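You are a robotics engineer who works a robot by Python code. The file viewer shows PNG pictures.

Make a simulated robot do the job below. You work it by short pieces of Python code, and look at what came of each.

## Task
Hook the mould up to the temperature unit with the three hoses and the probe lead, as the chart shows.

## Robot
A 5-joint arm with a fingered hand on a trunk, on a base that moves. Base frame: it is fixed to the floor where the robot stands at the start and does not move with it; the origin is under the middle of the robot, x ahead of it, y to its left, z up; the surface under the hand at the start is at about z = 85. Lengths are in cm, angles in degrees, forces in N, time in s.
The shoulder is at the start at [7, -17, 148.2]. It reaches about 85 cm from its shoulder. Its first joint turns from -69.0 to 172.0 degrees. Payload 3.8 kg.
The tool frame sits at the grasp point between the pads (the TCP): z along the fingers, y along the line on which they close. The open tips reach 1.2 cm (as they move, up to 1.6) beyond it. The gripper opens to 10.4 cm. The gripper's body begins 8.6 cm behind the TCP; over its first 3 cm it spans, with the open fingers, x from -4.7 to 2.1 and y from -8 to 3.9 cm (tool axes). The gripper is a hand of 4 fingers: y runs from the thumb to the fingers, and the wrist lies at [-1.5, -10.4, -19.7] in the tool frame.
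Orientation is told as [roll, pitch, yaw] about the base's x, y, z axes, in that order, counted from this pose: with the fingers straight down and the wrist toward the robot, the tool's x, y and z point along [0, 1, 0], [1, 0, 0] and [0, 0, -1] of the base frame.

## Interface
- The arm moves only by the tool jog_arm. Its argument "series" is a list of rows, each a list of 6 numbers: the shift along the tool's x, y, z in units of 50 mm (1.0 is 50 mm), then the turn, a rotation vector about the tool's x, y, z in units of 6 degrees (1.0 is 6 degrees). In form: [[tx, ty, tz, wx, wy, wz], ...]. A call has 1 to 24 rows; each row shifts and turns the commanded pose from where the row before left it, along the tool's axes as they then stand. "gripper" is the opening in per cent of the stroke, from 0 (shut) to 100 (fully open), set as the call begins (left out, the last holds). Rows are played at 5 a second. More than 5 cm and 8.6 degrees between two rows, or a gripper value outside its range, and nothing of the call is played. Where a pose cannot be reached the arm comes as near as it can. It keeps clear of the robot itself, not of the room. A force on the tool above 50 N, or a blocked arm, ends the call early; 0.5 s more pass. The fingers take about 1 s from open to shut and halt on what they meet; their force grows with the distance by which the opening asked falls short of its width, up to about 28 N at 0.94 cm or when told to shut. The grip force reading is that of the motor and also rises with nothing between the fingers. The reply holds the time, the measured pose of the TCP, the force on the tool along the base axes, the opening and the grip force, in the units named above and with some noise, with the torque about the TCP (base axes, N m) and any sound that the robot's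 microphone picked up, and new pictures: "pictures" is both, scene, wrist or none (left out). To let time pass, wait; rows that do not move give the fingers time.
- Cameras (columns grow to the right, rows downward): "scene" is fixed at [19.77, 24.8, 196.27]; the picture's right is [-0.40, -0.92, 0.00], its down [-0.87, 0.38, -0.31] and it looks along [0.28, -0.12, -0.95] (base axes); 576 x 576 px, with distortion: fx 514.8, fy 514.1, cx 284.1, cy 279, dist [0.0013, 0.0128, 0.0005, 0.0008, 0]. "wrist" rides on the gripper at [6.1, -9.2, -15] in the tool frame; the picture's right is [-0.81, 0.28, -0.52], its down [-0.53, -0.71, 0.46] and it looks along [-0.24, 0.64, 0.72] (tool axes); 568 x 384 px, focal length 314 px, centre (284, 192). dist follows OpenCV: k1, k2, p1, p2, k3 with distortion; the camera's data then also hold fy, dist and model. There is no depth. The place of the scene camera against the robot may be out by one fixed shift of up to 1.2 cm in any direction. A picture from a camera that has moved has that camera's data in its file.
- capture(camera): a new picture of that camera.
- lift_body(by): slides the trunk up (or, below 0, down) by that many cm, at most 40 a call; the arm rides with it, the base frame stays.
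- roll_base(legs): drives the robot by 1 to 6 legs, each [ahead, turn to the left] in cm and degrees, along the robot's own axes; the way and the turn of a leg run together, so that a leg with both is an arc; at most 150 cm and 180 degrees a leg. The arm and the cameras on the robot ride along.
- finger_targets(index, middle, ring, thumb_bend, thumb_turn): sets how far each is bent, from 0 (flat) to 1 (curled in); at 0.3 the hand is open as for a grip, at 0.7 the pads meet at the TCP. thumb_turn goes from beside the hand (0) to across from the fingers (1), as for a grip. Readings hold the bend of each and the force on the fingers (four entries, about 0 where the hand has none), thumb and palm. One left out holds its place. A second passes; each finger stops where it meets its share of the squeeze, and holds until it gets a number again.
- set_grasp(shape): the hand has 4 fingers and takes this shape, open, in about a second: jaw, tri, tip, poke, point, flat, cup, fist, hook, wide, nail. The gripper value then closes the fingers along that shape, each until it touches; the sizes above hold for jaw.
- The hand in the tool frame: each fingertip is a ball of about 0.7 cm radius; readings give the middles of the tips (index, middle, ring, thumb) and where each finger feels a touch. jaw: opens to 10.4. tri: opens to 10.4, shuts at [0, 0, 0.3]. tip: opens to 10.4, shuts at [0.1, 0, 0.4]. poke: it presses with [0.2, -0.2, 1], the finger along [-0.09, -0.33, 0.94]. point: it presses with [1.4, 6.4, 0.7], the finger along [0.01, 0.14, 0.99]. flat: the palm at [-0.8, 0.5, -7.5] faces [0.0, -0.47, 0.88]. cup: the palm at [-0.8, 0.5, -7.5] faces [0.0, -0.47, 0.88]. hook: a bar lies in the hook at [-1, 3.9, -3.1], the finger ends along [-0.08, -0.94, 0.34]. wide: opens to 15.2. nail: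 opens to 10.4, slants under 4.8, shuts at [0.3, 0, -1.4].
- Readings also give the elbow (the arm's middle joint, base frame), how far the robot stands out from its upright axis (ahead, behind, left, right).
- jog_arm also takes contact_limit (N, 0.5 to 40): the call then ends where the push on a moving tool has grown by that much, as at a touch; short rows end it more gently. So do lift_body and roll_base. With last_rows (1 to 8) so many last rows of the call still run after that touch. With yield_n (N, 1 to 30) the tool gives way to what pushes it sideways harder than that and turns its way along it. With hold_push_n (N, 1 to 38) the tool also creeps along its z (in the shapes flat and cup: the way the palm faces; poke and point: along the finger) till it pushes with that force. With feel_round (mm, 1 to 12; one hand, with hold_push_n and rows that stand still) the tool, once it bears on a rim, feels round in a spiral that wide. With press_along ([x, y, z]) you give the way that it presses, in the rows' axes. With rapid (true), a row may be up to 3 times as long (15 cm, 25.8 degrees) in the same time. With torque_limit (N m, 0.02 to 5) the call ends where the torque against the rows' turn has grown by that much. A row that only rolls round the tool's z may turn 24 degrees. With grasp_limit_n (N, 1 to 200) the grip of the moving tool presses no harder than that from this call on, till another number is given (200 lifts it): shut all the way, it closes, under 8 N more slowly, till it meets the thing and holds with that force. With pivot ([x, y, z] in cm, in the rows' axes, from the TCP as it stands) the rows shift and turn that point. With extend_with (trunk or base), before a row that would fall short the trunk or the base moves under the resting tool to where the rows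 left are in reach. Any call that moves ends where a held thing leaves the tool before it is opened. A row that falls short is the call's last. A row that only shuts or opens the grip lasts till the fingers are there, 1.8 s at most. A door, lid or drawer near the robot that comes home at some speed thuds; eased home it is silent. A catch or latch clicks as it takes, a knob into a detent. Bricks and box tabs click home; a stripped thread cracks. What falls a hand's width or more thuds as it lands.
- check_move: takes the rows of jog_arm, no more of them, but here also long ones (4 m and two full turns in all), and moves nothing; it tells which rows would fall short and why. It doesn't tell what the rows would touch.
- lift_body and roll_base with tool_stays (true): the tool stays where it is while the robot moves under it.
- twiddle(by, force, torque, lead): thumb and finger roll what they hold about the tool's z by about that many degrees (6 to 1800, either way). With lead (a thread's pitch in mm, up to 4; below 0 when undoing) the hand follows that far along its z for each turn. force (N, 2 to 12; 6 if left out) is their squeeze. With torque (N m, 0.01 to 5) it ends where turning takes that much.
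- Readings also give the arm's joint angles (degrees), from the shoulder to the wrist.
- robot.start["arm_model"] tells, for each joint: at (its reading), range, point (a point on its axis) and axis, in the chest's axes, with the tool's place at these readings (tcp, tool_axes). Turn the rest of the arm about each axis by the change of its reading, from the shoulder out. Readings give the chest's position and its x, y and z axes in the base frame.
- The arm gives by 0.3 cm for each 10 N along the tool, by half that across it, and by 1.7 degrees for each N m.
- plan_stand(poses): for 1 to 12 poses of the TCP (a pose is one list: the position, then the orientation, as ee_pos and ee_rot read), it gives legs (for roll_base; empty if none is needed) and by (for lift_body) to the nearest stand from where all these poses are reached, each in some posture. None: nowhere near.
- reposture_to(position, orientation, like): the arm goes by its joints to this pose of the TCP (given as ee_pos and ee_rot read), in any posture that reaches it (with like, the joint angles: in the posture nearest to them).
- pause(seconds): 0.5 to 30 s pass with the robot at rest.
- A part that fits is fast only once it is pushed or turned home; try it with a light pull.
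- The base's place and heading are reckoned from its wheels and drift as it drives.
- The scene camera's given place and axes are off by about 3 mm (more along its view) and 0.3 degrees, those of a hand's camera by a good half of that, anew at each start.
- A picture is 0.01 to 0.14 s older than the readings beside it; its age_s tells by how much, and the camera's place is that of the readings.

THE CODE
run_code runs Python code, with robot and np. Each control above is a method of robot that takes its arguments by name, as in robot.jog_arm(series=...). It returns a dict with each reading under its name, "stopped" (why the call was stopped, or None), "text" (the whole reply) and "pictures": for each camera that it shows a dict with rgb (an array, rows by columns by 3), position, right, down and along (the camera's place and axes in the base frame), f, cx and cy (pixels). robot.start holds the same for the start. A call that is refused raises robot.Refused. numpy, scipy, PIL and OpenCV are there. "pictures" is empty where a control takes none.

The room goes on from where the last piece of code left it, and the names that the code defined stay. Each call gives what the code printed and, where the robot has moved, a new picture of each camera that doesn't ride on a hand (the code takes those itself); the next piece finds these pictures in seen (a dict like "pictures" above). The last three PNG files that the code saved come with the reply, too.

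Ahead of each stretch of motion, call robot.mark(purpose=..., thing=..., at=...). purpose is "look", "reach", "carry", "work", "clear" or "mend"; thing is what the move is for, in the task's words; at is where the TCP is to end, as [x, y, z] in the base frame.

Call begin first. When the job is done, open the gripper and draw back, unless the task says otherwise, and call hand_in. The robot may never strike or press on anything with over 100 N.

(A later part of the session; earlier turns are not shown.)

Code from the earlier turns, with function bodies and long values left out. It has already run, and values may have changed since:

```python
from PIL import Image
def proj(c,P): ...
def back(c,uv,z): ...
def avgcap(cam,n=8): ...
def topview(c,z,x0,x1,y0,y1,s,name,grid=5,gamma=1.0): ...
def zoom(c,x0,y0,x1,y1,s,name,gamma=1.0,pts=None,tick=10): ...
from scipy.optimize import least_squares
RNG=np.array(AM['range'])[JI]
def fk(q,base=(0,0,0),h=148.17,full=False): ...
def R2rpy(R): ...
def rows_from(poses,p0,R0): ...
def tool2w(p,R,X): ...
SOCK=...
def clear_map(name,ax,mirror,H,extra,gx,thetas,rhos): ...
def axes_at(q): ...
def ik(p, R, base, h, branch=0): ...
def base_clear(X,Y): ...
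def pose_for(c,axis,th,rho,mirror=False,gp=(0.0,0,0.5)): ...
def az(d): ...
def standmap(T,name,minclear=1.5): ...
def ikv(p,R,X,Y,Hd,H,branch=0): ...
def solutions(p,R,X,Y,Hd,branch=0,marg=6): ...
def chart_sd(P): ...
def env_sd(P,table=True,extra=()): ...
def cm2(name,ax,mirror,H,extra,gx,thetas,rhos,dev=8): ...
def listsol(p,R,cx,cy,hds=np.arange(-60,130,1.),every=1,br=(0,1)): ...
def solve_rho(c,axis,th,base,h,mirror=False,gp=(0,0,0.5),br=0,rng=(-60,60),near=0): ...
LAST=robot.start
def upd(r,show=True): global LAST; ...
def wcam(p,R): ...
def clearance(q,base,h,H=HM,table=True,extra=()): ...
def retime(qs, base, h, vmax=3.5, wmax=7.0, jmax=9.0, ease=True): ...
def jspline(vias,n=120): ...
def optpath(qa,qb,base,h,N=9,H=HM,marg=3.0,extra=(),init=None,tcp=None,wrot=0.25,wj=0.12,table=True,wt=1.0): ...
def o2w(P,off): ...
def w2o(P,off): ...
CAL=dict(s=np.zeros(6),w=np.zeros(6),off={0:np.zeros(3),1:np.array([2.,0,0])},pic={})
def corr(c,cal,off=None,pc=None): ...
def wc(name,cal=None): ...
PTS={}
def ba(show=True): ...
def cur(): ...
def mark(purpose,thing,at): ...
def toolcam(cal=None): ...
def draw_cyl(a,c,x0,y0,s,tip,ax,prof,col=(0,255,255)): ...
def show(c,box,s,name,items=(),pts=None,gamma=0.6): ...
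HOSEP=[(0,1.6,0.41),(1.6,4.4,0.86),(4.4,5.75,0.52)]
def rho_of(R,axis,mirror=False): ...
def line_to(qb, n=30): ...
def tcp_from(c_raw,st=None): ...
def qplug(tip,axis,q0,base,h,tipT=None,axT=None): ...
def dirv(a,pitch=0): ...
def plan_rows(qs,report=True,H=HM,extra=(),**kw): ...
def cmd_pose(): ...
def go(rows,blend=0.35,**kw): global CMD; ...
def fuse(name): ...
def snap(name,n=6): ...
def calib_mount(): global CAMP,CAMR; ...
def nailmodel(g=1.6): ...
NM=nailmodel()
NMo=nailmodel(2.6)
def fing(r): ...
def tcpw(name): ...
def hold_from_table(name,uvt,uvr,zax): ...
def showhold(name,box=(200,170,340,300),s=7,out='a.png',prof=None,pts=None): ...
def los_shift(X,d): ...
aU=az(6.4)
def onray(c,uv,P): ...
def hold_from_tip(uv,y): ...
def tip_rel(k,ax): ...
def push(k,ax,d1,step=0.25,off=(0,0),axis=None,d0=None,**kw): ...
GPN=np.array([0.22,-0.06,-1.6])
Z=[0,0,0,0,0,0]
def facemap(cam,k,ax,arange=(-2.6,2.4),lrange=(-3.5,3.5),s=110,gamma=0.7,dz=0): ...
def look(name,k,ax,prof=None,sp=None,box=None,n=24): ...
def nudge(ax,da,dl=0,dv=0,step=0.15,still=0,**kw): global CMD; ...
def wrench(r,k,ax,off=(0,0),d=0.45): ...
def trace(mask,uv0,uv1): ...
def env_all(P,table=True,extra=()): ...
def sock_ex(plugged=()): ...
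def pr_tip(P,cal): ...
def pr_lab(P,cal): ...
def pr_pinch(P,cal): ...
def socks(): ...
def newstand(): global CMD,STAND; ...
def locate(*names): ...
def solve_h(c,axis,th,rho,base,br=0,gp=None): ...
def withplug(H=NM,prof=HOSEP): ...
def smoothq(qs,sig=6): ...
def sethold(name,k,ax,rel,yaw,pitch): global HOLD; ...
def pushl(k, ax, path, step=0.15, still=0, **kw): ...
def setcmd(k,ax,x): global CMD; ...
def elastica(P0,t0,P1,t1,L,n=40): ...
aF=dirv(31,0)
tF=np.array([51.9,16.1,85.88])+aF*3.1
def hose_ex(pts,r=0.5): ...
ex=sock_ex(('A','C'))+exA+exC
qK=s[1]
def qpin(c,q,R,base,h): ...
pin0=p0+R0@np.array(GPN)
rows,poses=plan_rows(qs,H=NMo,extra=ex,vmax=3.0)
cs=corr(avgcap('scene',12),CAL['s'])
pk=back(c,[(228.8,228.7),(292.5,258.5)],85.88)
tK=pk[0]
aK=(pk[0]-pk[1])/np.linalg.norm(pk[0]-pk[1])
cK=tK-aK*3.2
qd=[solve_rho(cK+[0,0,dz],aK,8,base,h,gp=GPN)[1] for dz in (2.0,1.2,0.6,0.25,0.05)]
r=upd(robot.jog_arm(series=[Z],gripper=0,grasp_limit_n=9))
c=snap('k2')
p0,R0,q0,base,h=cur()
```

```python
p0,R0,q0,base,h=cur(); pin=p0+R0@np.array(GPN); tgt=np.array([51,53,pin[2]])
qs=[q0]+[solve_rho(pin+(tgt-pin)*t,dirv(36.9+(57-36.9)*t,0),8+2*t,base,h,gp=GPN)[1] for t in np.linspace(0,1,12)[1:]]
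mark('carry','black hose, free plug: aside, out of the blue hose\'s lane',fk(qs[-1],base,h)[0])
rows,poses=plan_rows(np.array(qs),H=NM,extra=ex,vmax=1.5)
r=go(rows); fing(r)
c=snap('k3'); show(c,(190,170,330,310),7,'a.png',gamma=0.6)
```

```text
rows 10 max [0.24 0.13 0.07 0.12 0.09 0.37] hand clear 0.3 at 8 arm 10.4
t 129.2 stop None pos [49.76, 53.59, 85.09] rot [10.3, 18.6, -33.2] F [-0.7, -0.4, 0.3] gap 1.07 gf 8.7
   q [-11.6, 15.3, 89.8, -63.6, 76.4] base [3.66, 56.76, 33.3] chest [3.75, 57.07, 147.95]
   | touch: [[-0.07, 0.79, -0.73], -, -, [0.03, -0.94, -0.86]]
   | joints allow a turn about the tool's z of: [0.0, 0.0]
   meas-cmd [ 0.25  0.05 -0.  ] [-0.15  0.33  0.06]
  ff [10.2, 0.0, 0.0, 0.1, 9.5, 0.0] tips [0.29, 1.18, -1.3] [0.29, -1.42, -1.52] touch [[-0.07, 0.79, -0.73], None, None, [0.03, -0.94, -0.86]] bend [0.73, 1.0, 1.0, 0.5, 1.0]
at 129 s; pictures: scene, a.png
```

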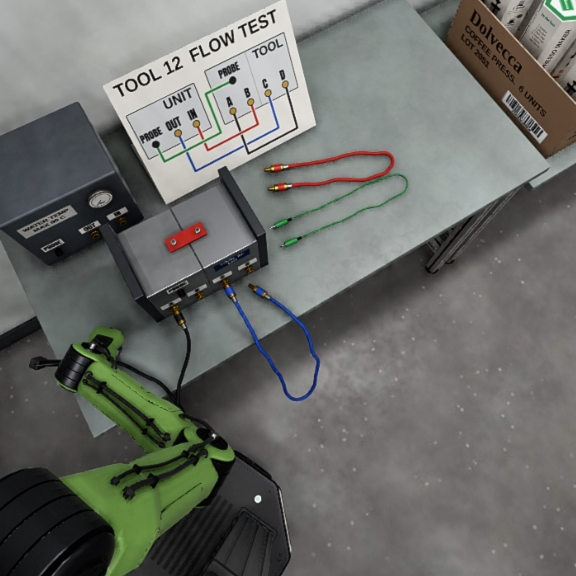

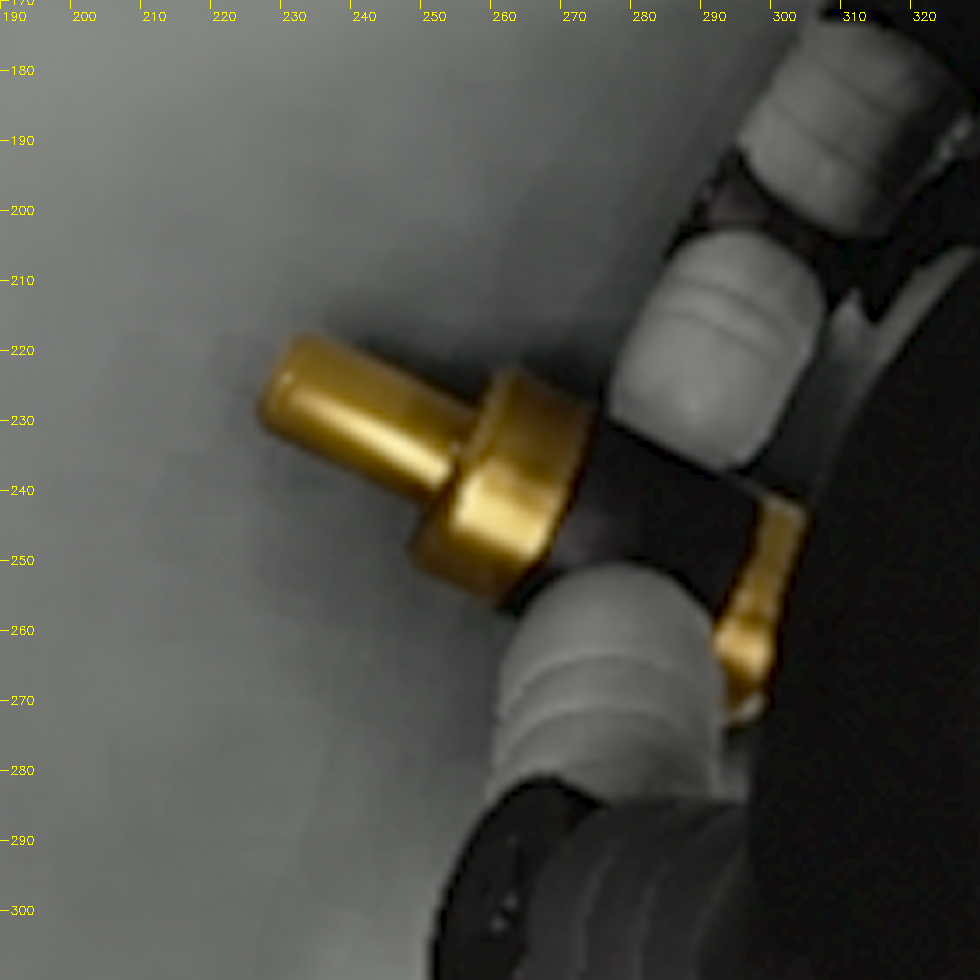

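```python
cs=corr(avgcap('scene',24),CAL['s']); topview(cs,85.88,46,58,10,22,70,'a.png',grid=1,gamma=0.7)
p0,R0,q0,base,h=cur()
for th in (5,10,13,15):
    print('th',th,[(rho,float(round((env_sd(tool2w(*pose_for(SOCK['OUT']-aU*1.5,aU,th,rho,False,GPN),NM[:,:3]),True,ex)-NM[:,3])[[i for i in range(len(NM)) if NM[i,2]<-2]].min(),1))) for rho in (0,10,20,30,40,50,60)])
for th in (8,10,13,15):
    print(th,[(hx,round(solve_rho(tF-aF*3.55,aF,th,base,hx,gp=GPN)[0],1)) for hx in (136,140,144,148)])
```

```text
th 5 [(0, -3.5), (10, -2.7), (20, -0.7), (30, 0.6), (40, 1.1), (50, 1.1), (60, 1.1)]
th 10 [(0, -2.6), (10, -2.6), (20, -0.6), (30, 0.4), (40, 1.0), (50, 1.6), (60, 1.6)]
th 13 [(0, -1.8), (10, -1.8), (20, -0.5), (30, 0.3), (40, 0.8), (50, 1.4), (60, 1.8)]
th 15 [(0, -1.3), (10, -1.3), (20, -0.4), (30, 0.2), (40, 0.8), (50, 1.3), (60, 1.6)]
8 [(136, 7.3), (140, 4.0), (144, 1.4), (148, -0.8)]
10 [(136, 5.0), (140, 2.4), (144, 0.2), (148, -1.7)]
13 [(136, -0.2), (140, -0.4), (144, -1.8), (148, -3.2)]
15 [(136, -31.0), (140, -2.5), (144, -3.2), (148, -4.3)]
at 129 s; pictures: a.png
```

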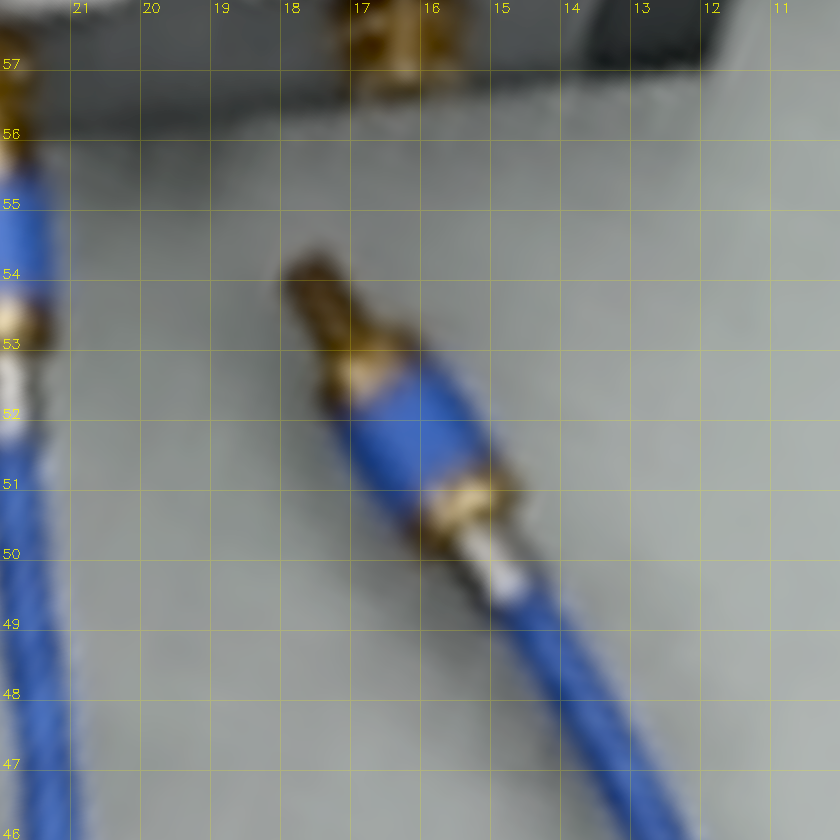

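```python
tF=np.array([54.3,17.7,85.88]); aF=dirv(32.3,0); cF=tF-aF*3.55
p0,R0,q0,base,h=cur(); pin0=p0+R0@np.array(GPN)
hF,qF=solve_h(cF,aF,10,0.3,base)[-1]; print(hF,qF,clearance(qF,base,hF,NMo,False,ex),clearance(qF,base,h,NMo,False,ex))
qu=qpin(pin0+[0,0,2.2],q0,R0,base,h)
qs=optpath(qu,qF,base,h,N=11,H=NMo,marg=np.array([2,2.5,3,3,3,3,3,3,3,2.5,1.5]),extra=ex)
qs=smoothq(jspline(np.vstack([q0,(q0+qu)/2,qs[::10],qs[-1:]])),2)
rows,poses=plan_rows(qs,H=NMo,extra=ex,vmax=3.5)
for p,R in poses: print((p+R@np.array(GPN)).round(1), (env_sd(tool2w(p,R,NMo[:,:3]),True,ex)-NMo[:,3]).min().round(1))
```

```text
142.81636934467042 [-43.77  51.84  81.65 -42.34 130.21] (np.float64(1.4343521465985214), np.float64(10.47503193536266)) (np.float64(1.983916411290823), np.float64(12.02873913093283))
rows 14 max [0.6  0.63 0.36 0.41 0.15 0.36] hand clear 1.7 at 12 arm 12.0
[51.3 53.  88.3] 1.9
[50.1 50.9 89.7] 3.3
[48.6 48.  90.6] 4.3
[47.3 45.  91.6] 2.9
[46.7 41.8 92.6] 3.0
[46.5 38.5 93.4] 2.9
[46.6 35.2 93.9] 2.9
[47.1 31.9 94.1] 3.6
[47.9 28.6 94. ] 3.8
[48.7 25.3 93.8] 3.0
[49.5 22.1 93.2] 2.3
[50.3 19.  92.3] 1.9
[51.  16.8 91.5] 1.7
[51.3 15.8 91. ] 2.0
at 129 s; pictures: none, as the robot has not moved
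```

```python
mark('clear','black hose, free plug',pin0+[0,0,1])
r=go([Z,Z]+rows[:1],gripper=23)
mark('reach','blue hose, free plug',fk(qF,base,hF)[0])
r=go(rows[1:])
r=upd(robot.lift_body(by=-2.8)); CMD=None
c=snap('f1'); cs=corr(avgcap('scene',12),CAL['s'])
show(c,(190,170,330,310),7,'a.png',[(tF,aF,HOSEP)],gamma=0.6)
topview(cs,85.9,20,80,5,65,15,'b.png',gamma=0.7)
```

```text
t 130.9 stop None pos [49.86, 53.65, 86.64] rot [10.4, 18.1, -33.6] F [0.2, 0.3, -0.4] gap 2.53 gf 0.0
   q [-12.4, 16.0, 93.8, -66.7, 77.3] base [3.66, 56.76, 33.3] chest [3.73, 57.07, 147.95]
   | joints allow a turn about the tool's z of: [0.0, 0.0]
   meas-cmd [ 0.08  0.09 -0.12] [-0.08  0.23  0.26]
t 134.5 stop None pos [50.0, 16.1, 89.5] rot [10.1, -0.3, -58.3] F [-0.7, -0.3, 0.0] gap 2.53 gf 0.0
   q [-44.4, 52.2, 82.6, -43.1, 131.2] base [3.66, 56.76, 33.3] chest [3.76, 57.07, 147.95]
   | joints allow a turn about the tool's z of: [0.0, 0.0]
   meas-cmd [-0.13  0.06  0.15] [-0.07  0.05  0.37]
t 135.6 stop None pos [49.96, 15.97, 86.77] rot [10.1, -0.3, -58.3] F [-0.5, -0.5, -0.1] gap 2.53 gf 0.0
   q [-44.3, 52.1, 82.4, -43.0, 131.1] base [3.66, 56.76, 33.3] chest [3.72, 57.22, 145.18]
at 136 s; pictures: scene, a.png, b.png
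```

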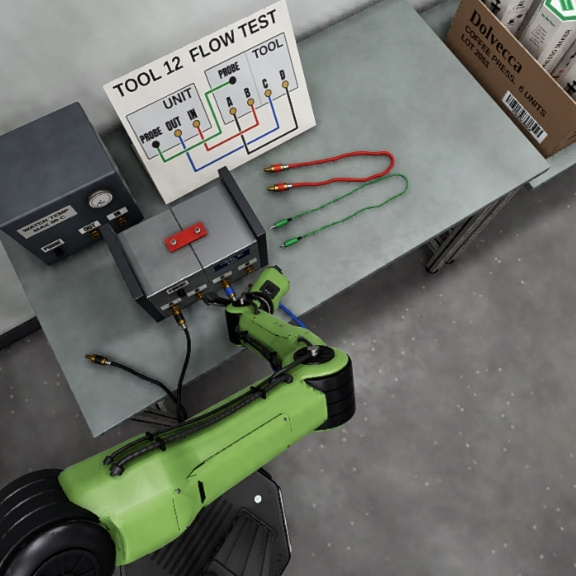

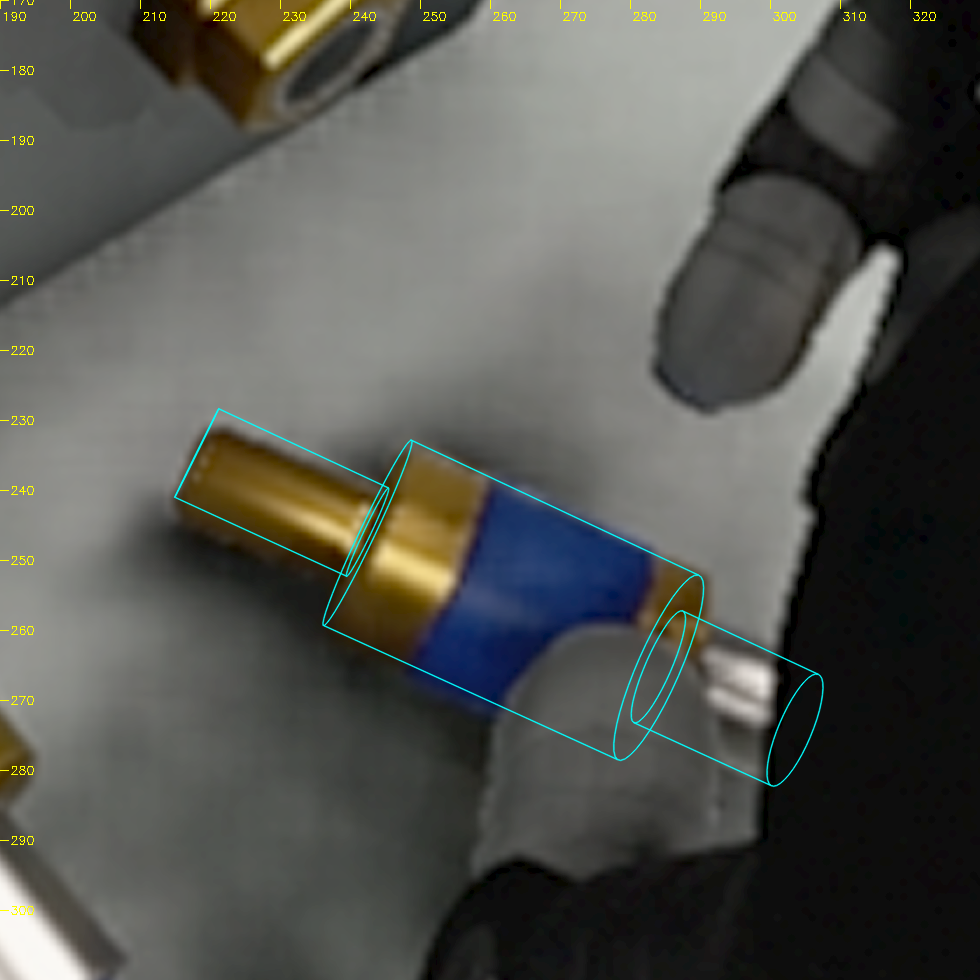

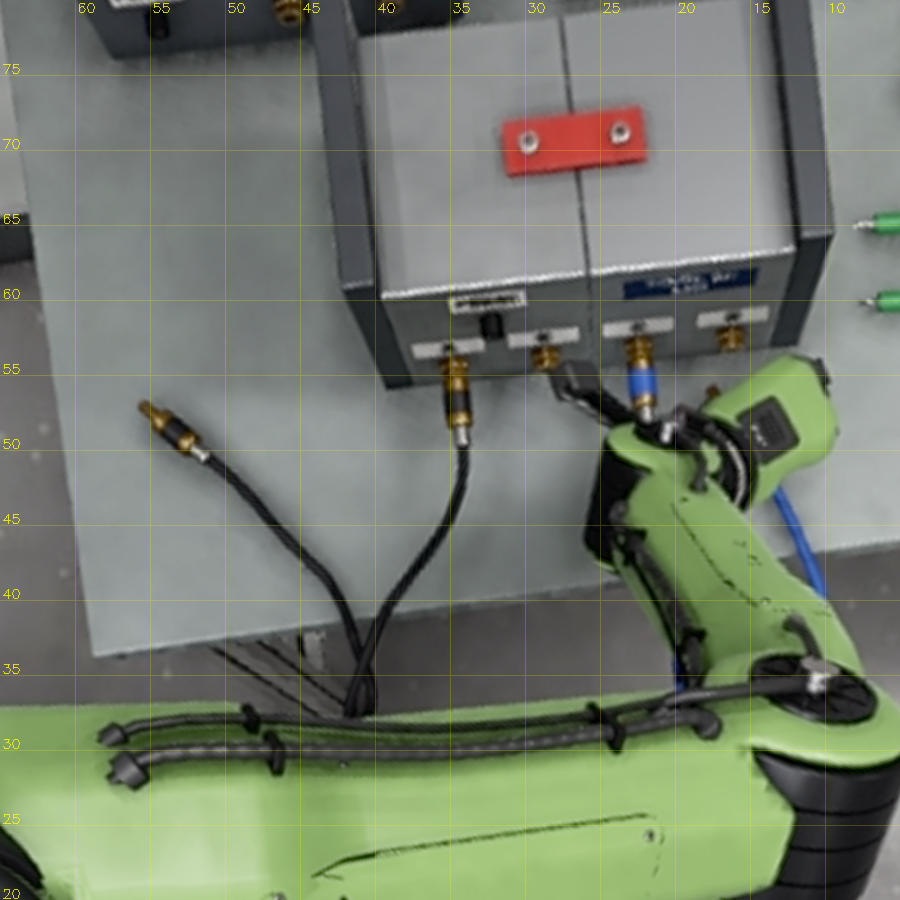

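```python
c=wc('f1'); pk=back(c,[(217.8,236.8),(283.5,266.0)],85.88); tF=pk[0]; aF=(pk[0]-pk[1])/np.linalg.norm(pk[0]-pk[1])
p0,R0,q0,base,h=cur(); pin=p0+R0@np.array(GPN); d=pin-tF; print('pinch rel tip',d@aF,d@np.cross([0,0,1],aF),d[2],np.degrees(np.arctan2(aF[1],aF[0])))
assert abs(d@np.cross([0,0,1],aF))<0.3
r=upd(robot.lift_body(by=-2.7,contact_limit=3)); CMD=None
p0,R0,q0,base,h=cur(); print('pinch',p0+R0@np.array(GPN))
r=upd(robot.jog_arm(series=[Z],gripper=0,grasp_limit_n=6,hold_push_n=3)); fing(r)
r=upd(robot.jog_arm(series=[Z,Z],grasp_limit_n=28)); fing(r); CMD=None
c=snap('f2'); show(c,(190,160,330,300),7,'a.png',[(tF,aF,HOSEP)],gamma=0.6)
```

```text
pinch rel tip -3.7171216320497744 -0.011525114668794348 2.5034494884934446 33.234344686437
t 137.9 stop the force on the tool changed by as much as was asked; the commanded pose is now the measured one pos [50.01, 16.11, 84.36] rot [10.2, -0.3, -58.3] F [-1.1, 0.3, 1.6] gap 2.44 gf 0.1
   q [-44.6, 52.3, 82.7, -43.0, 131.5] base [3.66, 56.76, 33.3] chest [3.57, 57.14, 142.65]
   | touch: [-, -, -, [-0.19, -2.2, -0.72]]
pinch [51.13 15.88 85.97]
t 139.2 stop None pos [50.02, 16.1, 84.31] rot [10.2, -0.3, -58.3] F [-0.5, -0.1, 0.5] gap 1.34 gf 2.7
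   q [-44.5, 52.2, 82.5, -43.0, 131.3] base [3.66, 56.76, 33.3] chest [3.58, 57.13, 142.65]
   | touch: [[0.31, 0.92, -1.24], -, -, [0.32, -0.88, -1.59]]
   | joints allow a turn about the tool's z of: [0.0, 0.0]
  ff [5.1, 0.0, 0.0, 0.1, 4.4, 0.0] tips [0.31, 1.29, -1.42] [0.39, -1.49, -1.61] touch [[0.31, 0.92, -1.24], None, None, [0.32, -0.88, -1.59]] bend [0.73, 0.96, 0.98, 0.5, 1.0]
t 140.0 stop None pos [50.08, 15.98, 84.23] rot [10.1, -0.3, -58.3] F [0.1, -0.4, 0.9] gap 1.25 gf 12.4
   q [-44.3, 52.1, 82.4, -42.9, 131.2] base [3.66, 56.76, 33.3] chest [3.58, 57.15, 142.65]
   | mean force: [-0.34, -0.15, 1.47]
   | touch: [[0.37, 0.94, -1.48], -, -, [0.31, -0.87, -1.62]]
   | joints allow a turn about the tool's z of: [0.0, 0.0]
  ff [12.3, 0.0, 0.0, 0.0, 12.1, 0.1] tips [0.37, 1.18, -1.47] [0.31, -1.39, -1.65] touch [[0.37, 0.94, -1.48], None, None, [0.31, -0.87, -1.62]] bend [0.74, 1.0, 1.0, 0.5, 1.0]
at 140 s; pictures: scene, a.png
```

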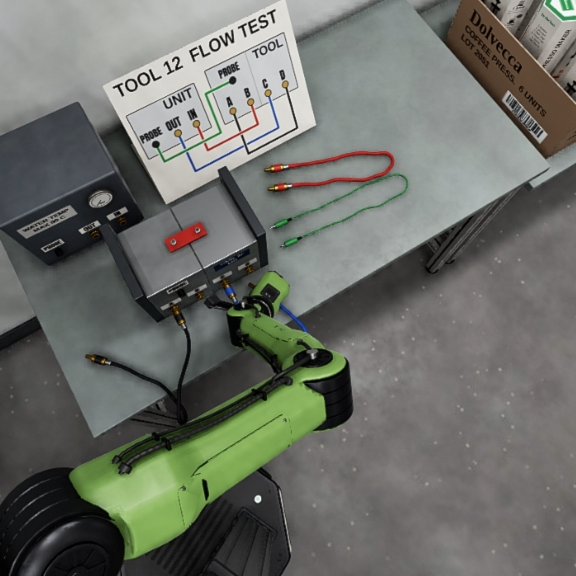

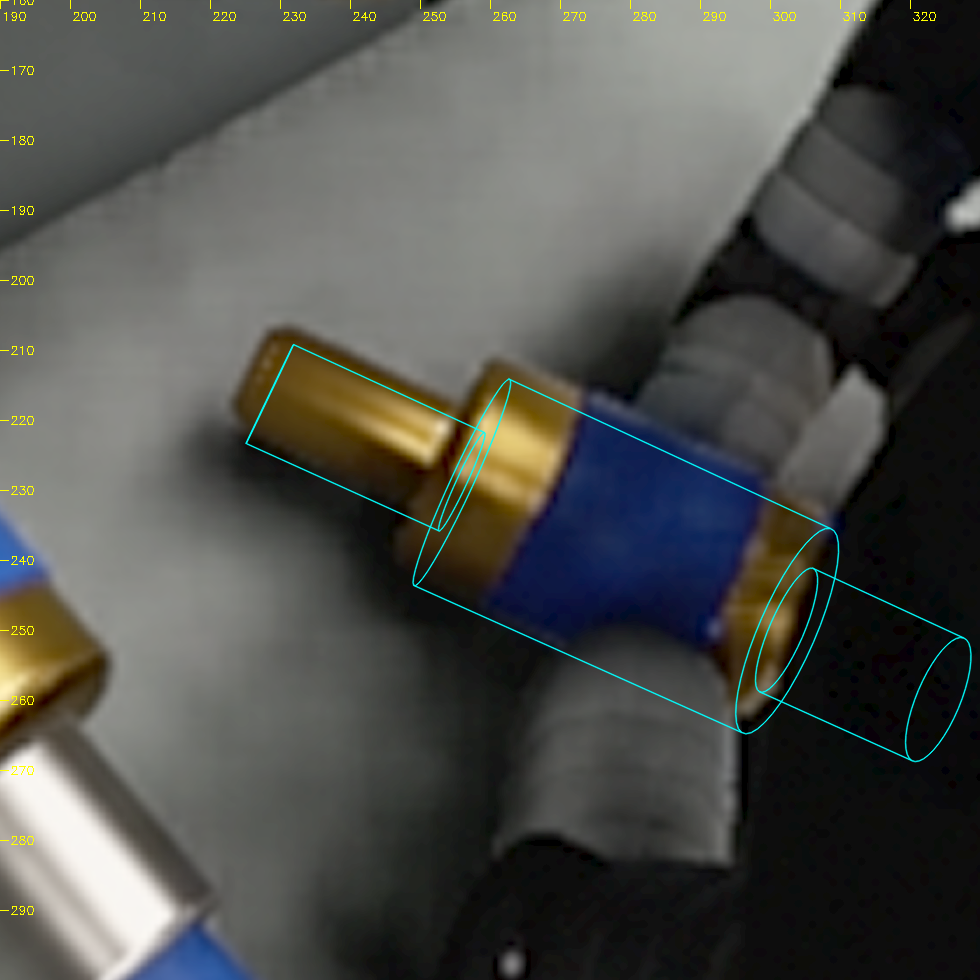

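```python
HOLD=hold_from_table('f2',(226.2,212.7),(300.5,247.2),85.88); print(HOLD); showhold('f2',(200,190,330,290),8,'a.png')
p0,R0,q0,base,h=cur()
for bx,by in ((4.86,56.75),(8,62),(12,70),(16,76)):
  print('base',bx,by,base_clear(np.array([bx]),np.array([by])))
  for hd in (50,60,70,80,90):
    out=[]
    for hx in (125,132,140,148):
        s=solve_rho(SOCK['OUT']-aU*1.5,aU,10,(bx,by,hd),hx,gp=GPN,rng=(-20,80),near=45)
        if s is None: continue
        q=s[1]; ok=((q>RNG[:,0])&(q<RNG[:,1])).all()
        out.append((hx,round(s[0]),q.round(0).astype(int).tolist(),bool(ok),float(clearance(q,(bx,by,hd),hx,NM)[1].round(1))))
    print('  ',hd,out)
```

```text
{'tip': array([ 4.02, -0.05, -0.98]), 'ax': array([ 0.98, -0.02,  0.18])}
base 4.86 56.75 [4.83]
   50 [(125, 14, [10, 51, 85, -117, 116], False, 0.2), (132, 10, [9, 46, 76, -106, 120], True, 3.2), (140, 4, [10, 41, 63, -91, 122], True, 3.6), (148, -2, [17, 36, 41, -71, 122], True, 3.8)]
   60 [(125, 31, [-4, 58, 81, -120, 124], False, 0.9), (132, 24, [-3, 52, 73, -109, 128], True, 4.5), (140, 17, [1, 46, 59, -94, 130], True, 3.9), (148, 8, [9, 41, 37, -73, 130], True, 3.6)]
   70 [(125, 48, [-17, 61, 73, -122, 130], False, 2.9), (132, 39, [-12, 54, 64, -111, 133], True, 5.9), (140, 29, [-6, 48, 50, -95, 136], True, 4.9), (148, 16, [6, 43, 24, -70, 135], True, 3.9)]
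   80 [(125, 63, [-27, 59, 60, -122, 134], False, 0.8), (132, 52, [-19, 53, 51, -110, 137], True, 4.8), (140, 39, [-9, 48, 34, -91, 139], True, 5.9)]
   90 [(125, 74, [-32, 54, 44, -117, 136], False, -3.0), (132, 61, [-21, 50, 31, -103, 139], True, 1.6)]
base 8 62 [1.53]
   50 [(125, 24, [-3, 55, 91, -120, 121], False, 0.0), (132, 18, [-3, 50, 83, -109, 125], True, 3.6), (140, 11, [-1, 44, 70, -94, 127], True, 3.6), (148, 4, [5, 38, 52, -76, 126], True, 3.6)]
   60 [(125, 41, [-17, 60, 86, -123, 130], False, 1.1), (132, 33, [-14, 54, 78, -112, 133], True, 5.3), (140, 24, [-10, 47, 65, -97, 135], True, 4.4), (148, 14, [-2, 42, 47, -77, 135], True, 3.7)]
   70 [(125, 58, [-29, 60, 76, -125, 136], False, 2.7), (132, 47, [-23, 54, 68, -114, 138], True, 6.4), (140, 36, [-16, 48, 55, -98, 140], True, 5.6), (148, 24, [-6, 43, 35, -76, 140], True, 4.4)]
   80 [(125, 71, [-37, 56, 63, -124, 139], False, -2.0), (132, 59, [-28, 51, 54, -112, 142], True, 2.3), (140, 46, [-19, 46, 40, -95, 144], True, 6.3)]
   90 [(132, 67, [-29, 46, 35, -106, 143], True, -0.7)]
base 12 70 [-0.98]
   50 [(125, 39, [-21, 62, 95, -121, 131], False, 1.8), (132, 30, [-19, 55, 88, -110, 133], True, 5.0), (140, 20, [-15, 48, 76, -95, 133], True, 4.2), (148, 11, [-9, 42, 59, -76, 132], True, 3.6)]
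   60 [(125, 55, [-34, 62, 87, -125, 139], False, 3.7), (132, 44, [-29, 56, 80, -113, 140], True, 6.2), (140, 32, [-23, 49, 69, -97, 142], True, 5.2), (148, 21, [-15, 43, 52, -78, 141], True, 4.2)]
   70 [(125, 68, [-43, 58, 76, -126, 143], False, -1.0), (132, 56, [-36, 53, 69, -114, 145], True, 3.3), (140, 43, [-28, 47, 58, -98, 147], True, 6.1), (148, 30, [-18, 42, 40, -76, 146], True, 5.0)]
   80 [(125, 78, [-47, 52, 63, -123, 146], False, -4.4), (132, 66, [-39, 47, 55, -112, 148], True, -0.2), (140, 52, [-29, 43, 42, -94, 150], True, 4.7)]
   90 [(132, 73, [-37, 41, 36, -104, 149], True, -2.6)]
base 16 76 [-2.08]
   50 [(125, 49, [-36, 64, 97, -123, 140], False, 4.7), (132, 38, [-32, 57, 90, -110, 141], True, 5.8), (140, 26, [-27, 50, 79, -94, 140], True, 4.7), (148, 16, [-20, 43, 63, -76, 138], True, 3.8)]
   60 [(125, 63, [-46, 61, 87, -125, 146], False, 0.9), (132, 50, [-40, 55, 82, -113, 147], True, 5.3), (140, 37, [-34, 49, 71, -97, 148], True, 5.7), (148, 25, [-26, 43, 56, -77, 147], True, 4.6)]
   70 [(125, 74, [-51, 55, 76, -125, 150], False, -2.9), (132, 61, [-44, 50, 70, -113, 151], True, 1.7), (140, 47, [-37, 45, 60, -97, 152], True, 6.4), (148, 33, [-28, 40, 43, -75, 152], True, 5.4)]
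   80 [(132, 69, [-46, 43, 56, -110, 154], True, -1.3), (140, 55, [-36, 39, 43, -93, 155], True, 3.7)]
   90 [(132, 75, [-43, 36, 36, -102, 155], True, -3.5)]
at 140 s; pictures: a.png
```

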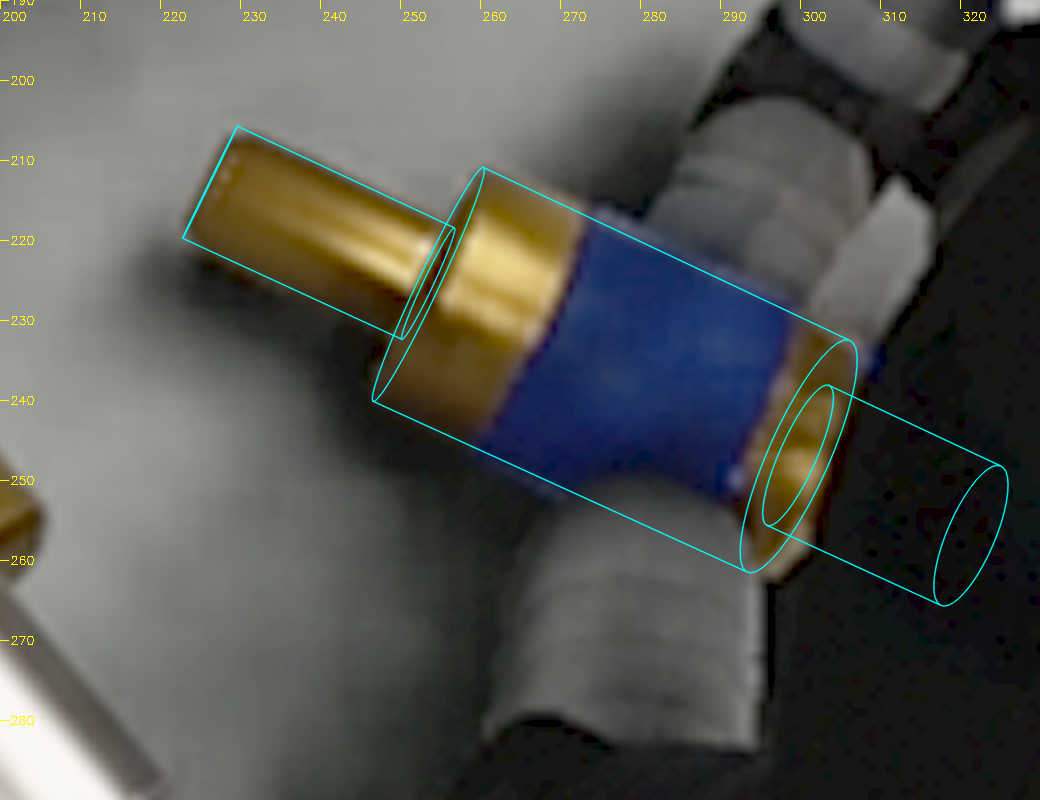

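```python
p0,R0,q0,base,h=cur(); b2=(base[0],base[1],78.0); h2=135.0
HP=withplug()
qo=qplug(SOCK['OUT']+aU*1.6,aU,np.array([-14,51,47,-104,137.]),b2,h2); print(qo,rho_of(fk(qo,b2,h2)[1],aU),clearance(qo,b2,h2,NM))
qo1=qplug(SOCK['OUT']-aU*1.5,aU,qo,b2,h2); print(qo1,clearance(qo1,b2,h2,NM))
for tip in ([54,48,100],[56,50,102],[52,46,98]):
  for a_ in (30,45,60):
    q=qplug(np.array(tip,float),dirv(a_,0),np.array([-50,55,95,-90,140.]),b2,h); p,R=fk(q,base,h)
    cl=np.array([clearance(q,(base[0],base[1],x),h,HP,extra=ex) for x in np.linspace(base[2],78,12)])
    print(tip,a_,q.round(0),'rho',round(rho_of(fk(q,b2,h)[1],dirv(a_,0))),'start tip',(p+R@HOLD['tip']).round(1),'clear',cl.min(0).round(1))
print(LAST['text'][-900:])
```

```text
[ -15.33   50.92   49.41 -105.49  138.88] 45.692019305373506 (np.float64(1.3468761156996734), np.float64(6.797618161506049))
[ -20.31   49.48   57.1  -112.2   141.82] (np.float64(1.0320929816802429), np.float64(5.67569548624353))
qplug residual [-0.15 -0.2  -0.45 -0.37  0.6   0.53]
[54, 48, 100] 30 [ -62.   46.  123. -114.  170.] rho 24 start tip [33.4 15.9 99.6] clear [ 2.5 17.3]
qplug residual [ 0.58  1.07 -0.18  1.29 -1.46 -1.11]
[54, 48, 100] 45 [ -65.   50.  125. -111.  166.] rho 25 start tip [34.8 16.3 99.8] clear [ 2.1 17.3]
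qplug residual [ 1.09  2.99 -0.83  3.69 -3.03 -2.87]
[54, 48, 100] 60 [ -65.   53.  125. -109.  159.] rho 23 start tip [36.5 17.3 99.2] clear [ 0.8 16.9]
qplug residual [-0.27 -0.44 -1.33 -1.    1.5   1.17]
[56, 50, 102] 30 [ -62.   50.  124. -114.  171.] rho 24 start tip [ 36.   15.8 100.7] clear [ 1.2 16.6]
qplug residual [ 0.32  0.65 -0.27  0.73 -0.78 -0.49]
[56, 50, 102] 45 [ -65.   54.  126. -114.  167.] rho 27 start tip [ 37.2  16.2 101.7] clear [ 0.4 17. ]
qplug residual [ 0.81  2.57 -0.58  3.31 -2.55 -2.16]
[56, 50, 102] 60 [ -65.   57.  126. -112.  160.] rho 27 start tip [ 38.8  17.2 101.4] clear [ 0.8 16.8]
[52, 46, 98] 30 [ -64.   43.  123. -110.  171.] rho 22 start tip [30.8 15.9 98. ] clear [ 4.1 18. ]
qplug residual [ 0.9   1.48 -0.34  1.74 -2.11 -1.74]
[52, 46, 98] 45 [ -65.   46.  123. -108.  165.] rho 21 start tip [32.5 16.4 97.7] clear [ 2.8 17.5]
qplug residual [ 1.38  3.36 -1.19  3.97 -3.47 -3.61]
[52, 46, 98] 60 [ -65.   49.  123. -104.  157.] rho 19 start tip [34.2 17.4 96.8] clear [ 2.3 16.9]
time_s: 140.0
ee_pos: [50.08, 15.98, 84.23]
ee_rot: [10.1, -0.3, -58.3]
force: [0.1, -0.4, 0.9]
mean force: [-0.34, -0.15, 1.47]
torque: [-0.01, -0.01, 0.03]
finger_gap: 1.25
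gripper_force: 12.4
shape: nail
bend: [0.74, 1.0, 1.0, 0.5, 1.0]
finger forces: [12.3, 0.0, 0.0, 0.0, 12.1, 0.1]
fingertips: [[0.37, 1.18, -1.47], [-0.81, -0.34, -5.86], [-2.51, -0.35, -6.46], [0.31, -1.39, -1.65]]
touch: [[0.37, 0.94, -1.48], -, -, [0.31, -0.87, -1.62]]
joint angles: [-44.3, 52.1, 0.0, 82.4, 0.0, -42.9, 131.2]
elbow: [23.2, 17.54, 125.75]
joints allow a turn about the tool's z of: [0.0, 0.0]
trunk travel left (down, up): [-88.1, 5.9]
robot x, y, heading: [3.66, 56.76, 33.3]
stands out: [27.2, 27.2, 30.9, 65.4]
chest position: [3.58, 57.15, 142.65]
chest axes: [[0.8356, 0.5493, 0.0], [-0.5493, 0.8356, 0.0001], [0.0, -0.0001, 1.0]]
at 140 s; pictures: none, as the robot has not moved
```

```python
def qsoft(tip,axis,q0,base,h,wa=3.0,m=4.0):
    def res(q):
        p,R=fk(q,base,h); return np.r_[p+R@HOLD['tip']-tip,(R@HOLD['ax']-axis)*wa]
    return least_squares(res,np.clip(q0,RNG[:,0]+m+.1,RNG[:,1]-m-.1),bounds=(RNG[:,0]+m,RNG[:,1]-m)).x
for tip in ([37,18,99],[38.5,19.5,99],[40,21.5,99],[40,21.5,102]):
    q=qsoft(np.array(tip,float),dirv(0,0),np.array([-55,52,118,-100,155.]),base,h,wa=6,m=5); p,R=fk(q,base,h); p2,R2=fk(q,b2,h)
    cl=np.array([clearance(q,(base[0],base[1],x),h,HP,extra=ex) for x in np.linspace(base[2],80,24)])
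    print(q.round(0),'start',(p+R@HOLD['tip']).round(1),(R@HOLD['ax']).round(2),'rho',round(rho_of(R,dirv(0,0))),'end',(p2+R2@HOLD['tip']).round(1),(R2@HOLD['ax']).round(2),'clear',cl.min(0).round(1),cl[:,0].argmin())
```

```text
[ -61.   50.  124. -110.  163.] start [37.1 18.  98.9] [ 1.   -0.07 -0.04] rho 22 end [55.  51.9 98.9] [ 0.76  0.65 -0.04] clear [ 1.6 16.7] 18
[ -61.   51.  126. -108.  164.] start [38.5 19.5 99. ] [ 1.   -0.02 -0.02] rho 18 end [55. 54. 99.] [ 0.73  0.69 -0.02] clear [ 1.7 17. ] 17
[ -58.   51.  127. -108.  162.] start [40.  21.5 99. ] [1. 0. 0.] rho 16 end [54.6 56.4 99. ] [0.71 0.7  0.  ] clear [ 2.2 17.3] 16
[ -61.   54.  131. -110.  167.] start [ 40.3  21.7 101.3] [1.   0.01 0.05] rho 17 end [ 54.7  56.7 101.3] [0.71 0.71 0.05] clear [ 2.5 18.6] 15
at 140 s; pictures: none, as the robot has not moved
```

```python
p0,R0,q0,base,h=cur(); pin0=p0+R0@np.array(GPN)
qc=qsoft(np.array([38.2,20,99.]),dirv(0,0),np.array([-55,52,118,-100,155.]),base,h,wa=6,m=5); print(qc)
cl=np.array([clearance(qc,(base[0],base[1],x),h,HP,extra=ex) for x in np.linspace(base[2],80,24)]); print(cl.min(0))
qu=qpin(pin0+[0,0,1.8]-aF*0.3,q0,R0,base,h)
qs=optpath(qu,qc,base,h,N=9,H=HP,marg=np.array([1.5,2,2.5,3,3,3,3,3,3]),extra=ex)
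qs=smoothq(jspline(np.vstack([q0,(q0+qu)/2,qs[::10],qs[-1:]])),2)
rows,poses=plan_rows(qs,H=HP,extra=ex,vmax=2.0)
for p,R in poses: print((p+R@HOLD['tip']).round(1),(R@HOLD['ax']).round(2),(env_sd(tool2w(p,R,HP[:,:3]),True,ex)-HP[:,3]).min().round(1))
```

```text
[ -61.     50.79  126.78 -107.75  163.59]
[ 2.2  17.48]
rows 13 max [0.27 0.19 0.32 0.4  0.22 0.51] hand clear 0.8 at 0 arm 10.9
[54.3 17.7 86.8] [0.84 0.54 0.  ] 0.8
[53.6 17.4 88.3] [ 0.85  0.52 -0.01] 1.7
[52.2 17.  89.4] [ 0.88  0.48 -0.03] 1.7
[50.7 16.9 90.6] [ 0.9   0.43 -0.05] 2.1
[49.2 17.  91.6] [ 0.93  0.38 -0.05] 2.7
[47.6 17.4 92.7] [ 0.95  0.32 -0.05] 3.6
[46.1 17.9 93.7] [ 0.96  0.26 -0.05] 4.7
[44.5 18.3 94.7] [ 0.98  0.21 -0.05] 6.0
[43.  18.7 95.7] [ 0.99  0.15 -0.04] 7.2
[41.4 19.2 96.8] [ 1.    0.09 -0.03] 8.5
[39.9 19.6 97.9] [ 1.    0.04 -0.03] 10.0
[38.8 19.9 98.6] [ 1.   -0.   -0.02] 11.0
[38.2 20.  99. ] [ 1.   -0.02 -0.02] 11.5
at 140 s; pictures: none, as the robot has not moved
```

```python
mark('carry','blue hose, free plug to the unit\'s OUT',fk(qo1,b2,h2)[0])
r=go(rows); fing(r)
c=snap('f3'); showhold('f3',(200,190,330,290),6,'a.png')
```

```text
t 143.4 stop None pos [33.14, 19.96, 97.52] rot [9.2, -17.1, -92.3] F [-0.4, -0.4, -0.6] gap 1.13 gf 12.4
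   q [-61.2, 50.7, 127.4, -108.1, 163.7] base [3.66, 56.76, 33.3] chest [3.59, 57.13, 142.65]
   | touch: [[0.36, 0.87, -1.5], -, -, [0.37, -0.91, -1.67]]
   | joints allow a turn about the tool's z of: [0.0, 0.0]
   meas-cmd [-0.06  0.05  0.06] [ 0.1  -0.16  0.05]
  ff [11.5, 0.0, 0.0, 0.0, 12.1, 0.0] tips [0.4, 1.2, -1.44] [0.31, -1.39, -1.65] touch [[0.36, 0.87, -1.5], None, None, [0.37, -0.91, -1.67]] bend [0.74, 1.0, 1.0, 0.5, 1.0]
at 143 s; pictures: scene, a.png
```

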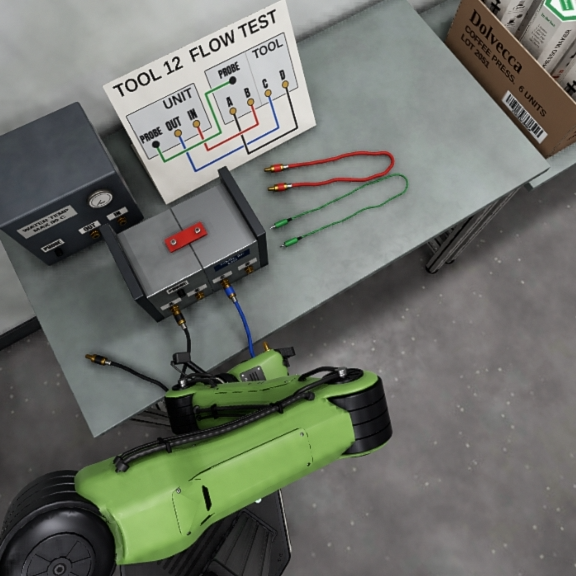

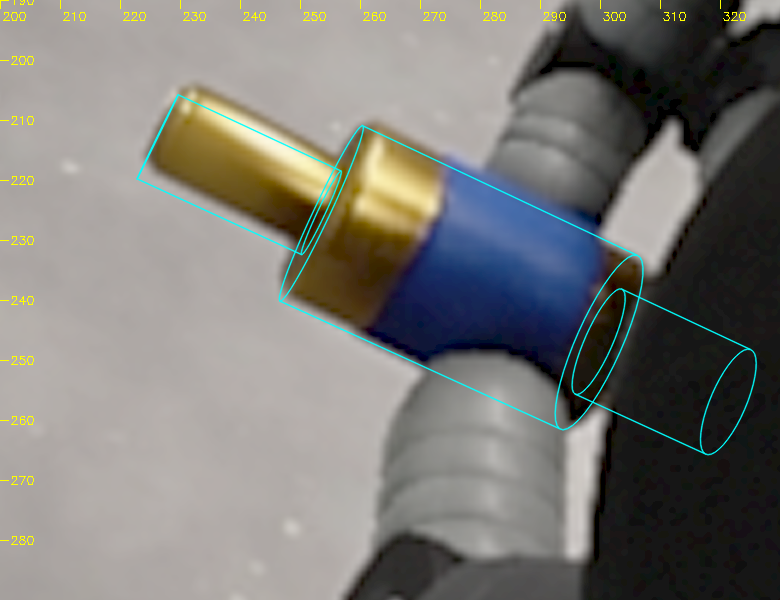

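```python
r=upd(robot.roll_base(legs=[[0,44.6]])); newstand(); fing(r)
c=snap('f4'); Image.fromarray(c['rgb']).resize((1136,768),Image.LANCZOS).save('a.png')
print(cur())
```

```text
t 145.7 stop None pos [50.8, 51.89, 97.49] rot [9.2, -17.0, -47.0] F [-0.3, -0.5, -0.7] gap 1.13 gf 12.0
   q [-61.0, 50.5, 127.1, -108.0, 163.5] base [3.78, 56.86, 78.9] chest [3.7, 57.12, 142.57]
   | touch: [[0.38, 0.91, -1.44], -, -, [0.35, -0.9, -1.59]]
  ff [11.0, 0.1, 0.1, 0.0, 11.6, 0.0] tips [0.4, 1.2, -1.44] [0.31, -1.39, -1.65] touch [[0.38, 0.91, -1.44], None, None, [0.35, -0.9, -1.59]] bend [0.74, 1.0, 1.0, 0.5, 1.0]
(array([51.95, 51.64, 97.49]), array([[ 0.69,  0.65,  0.31],
       [ 0.71, -0.7 , -0.1 ],
       [ 0.15,  0.29, -0.94]]), array([ -61. ,   50.5,  127.1, -108. ,  163.5]), (np.float64(4.837358257950982), np.float64(56.78207789616307), np.float64(78.73114163502423)), 142.57)
at 146 s; pictures: scene, a.png
```

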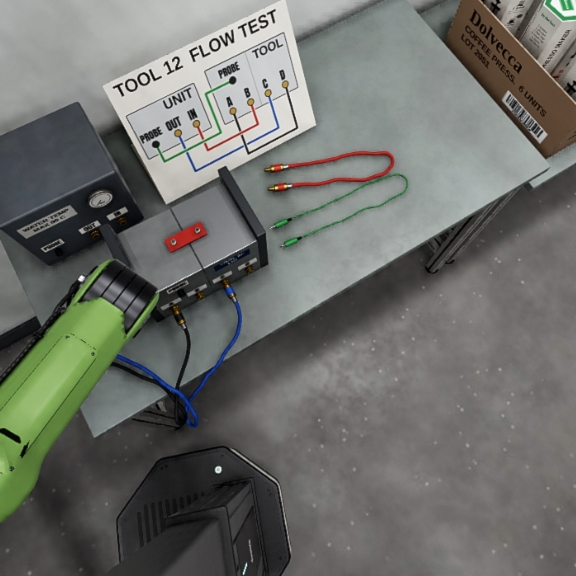

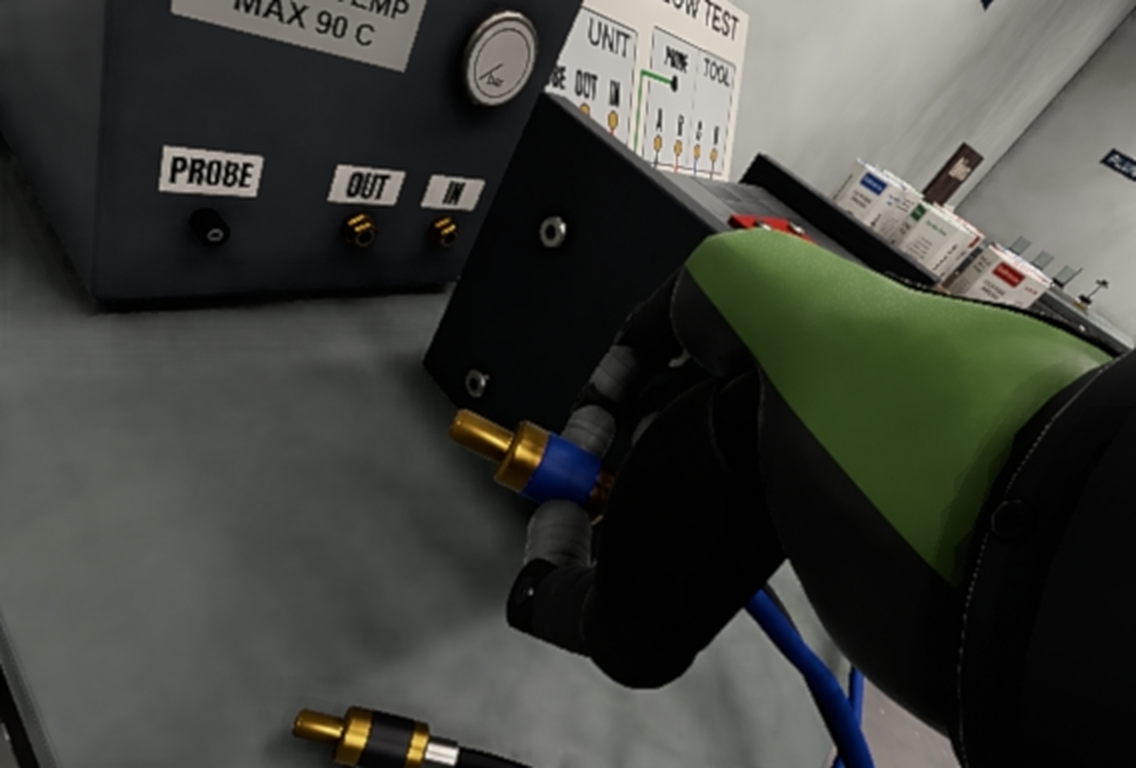

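```python
c=wc('f4'); print([k for k in PTS])
ks=[k for k in PTS if PTS[k][0]>66 and 30<PTS[k][1]<62]
uv=proj(c,[PTS[k] for k in ks]); print({k:u.round(1).tolist() for k,u in zip(ks,uv)})
zoom(c,70,60,250,140,6,'a.png',0.5,[PTS[k] for k in ks])
zoom(c,200,0,320,210,5,'b.png',0.5,[PTS[k] for k in ks])
cs=corr(avgcap('scene',12),CAL['s']); zoom(cs,100,290,260,450,6,'c.png',0.7)
```

```text
['B2t', 'IN', 'INbl', 'INbr', 'INtl', 'INtr', 'K1c', 'K1t', 'K2t', 'Lbi', 'Lbo', 'Lfi', 'Lfo', 'OUT', 'OUTbl', 'OUTbr', 'OUTtl', 'OUTtr', 'R1c', 'R1f', 'R1t', 'R2c', 'R2f', 'R2t', 'UP', 'UPbl', 'UPbr', 'UPtl', 'UPtr', 'chb', 'chk', 'chr', 'K2c', 'Lbb', 'bolt', 'chl', 'Abl', 'Abr', 'Atl', 'Atr', 'B1t', 'Bbl', 'Btl', 'Cbl', 'Cbr', 'Ctl', 'Ctr', 'Dtl', 'Dtr', 'Lfb', 'MPbl', 'MPbr', 'MPtl', 'MPtr', 'npl', 'A', 'B', 'Bbr', 'Btr', 'C', 'D', 'Dbl', 'MP']
{'IN': [232.6, 120.1], 'INbl': [218.3, 105.3], 'INbr': [243.9, 107.3], 'INtl': [223.9, 89.9], 'INtr': [249.8, 92.6], 'K2t': [161.5, 211.5], 'Lbi': [289.4, 54.1], 'Lbo': [278.1, 51.8], 'OUT': [191.4, 119.3], 'OUTbl': [172.9, 102.7], 'OUTbr': [205.6, 104.8], 'OUTtl': [178.1, 84.5], 'OUTtr': [211.3, 88.3], 'UP': [119.5, 117.2], 'UPbl': [92.1, 97.0], 'UPbr': [139.2, 100.1], 'UPtl': [95.4, 75.1], 'UPtr': [143.4, 80.4], 'Lbb': [218.1, 182.3], 'bolt': [243.9, 192.2]}
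at 146 s; pictures: a.png, b.png, c.png
```

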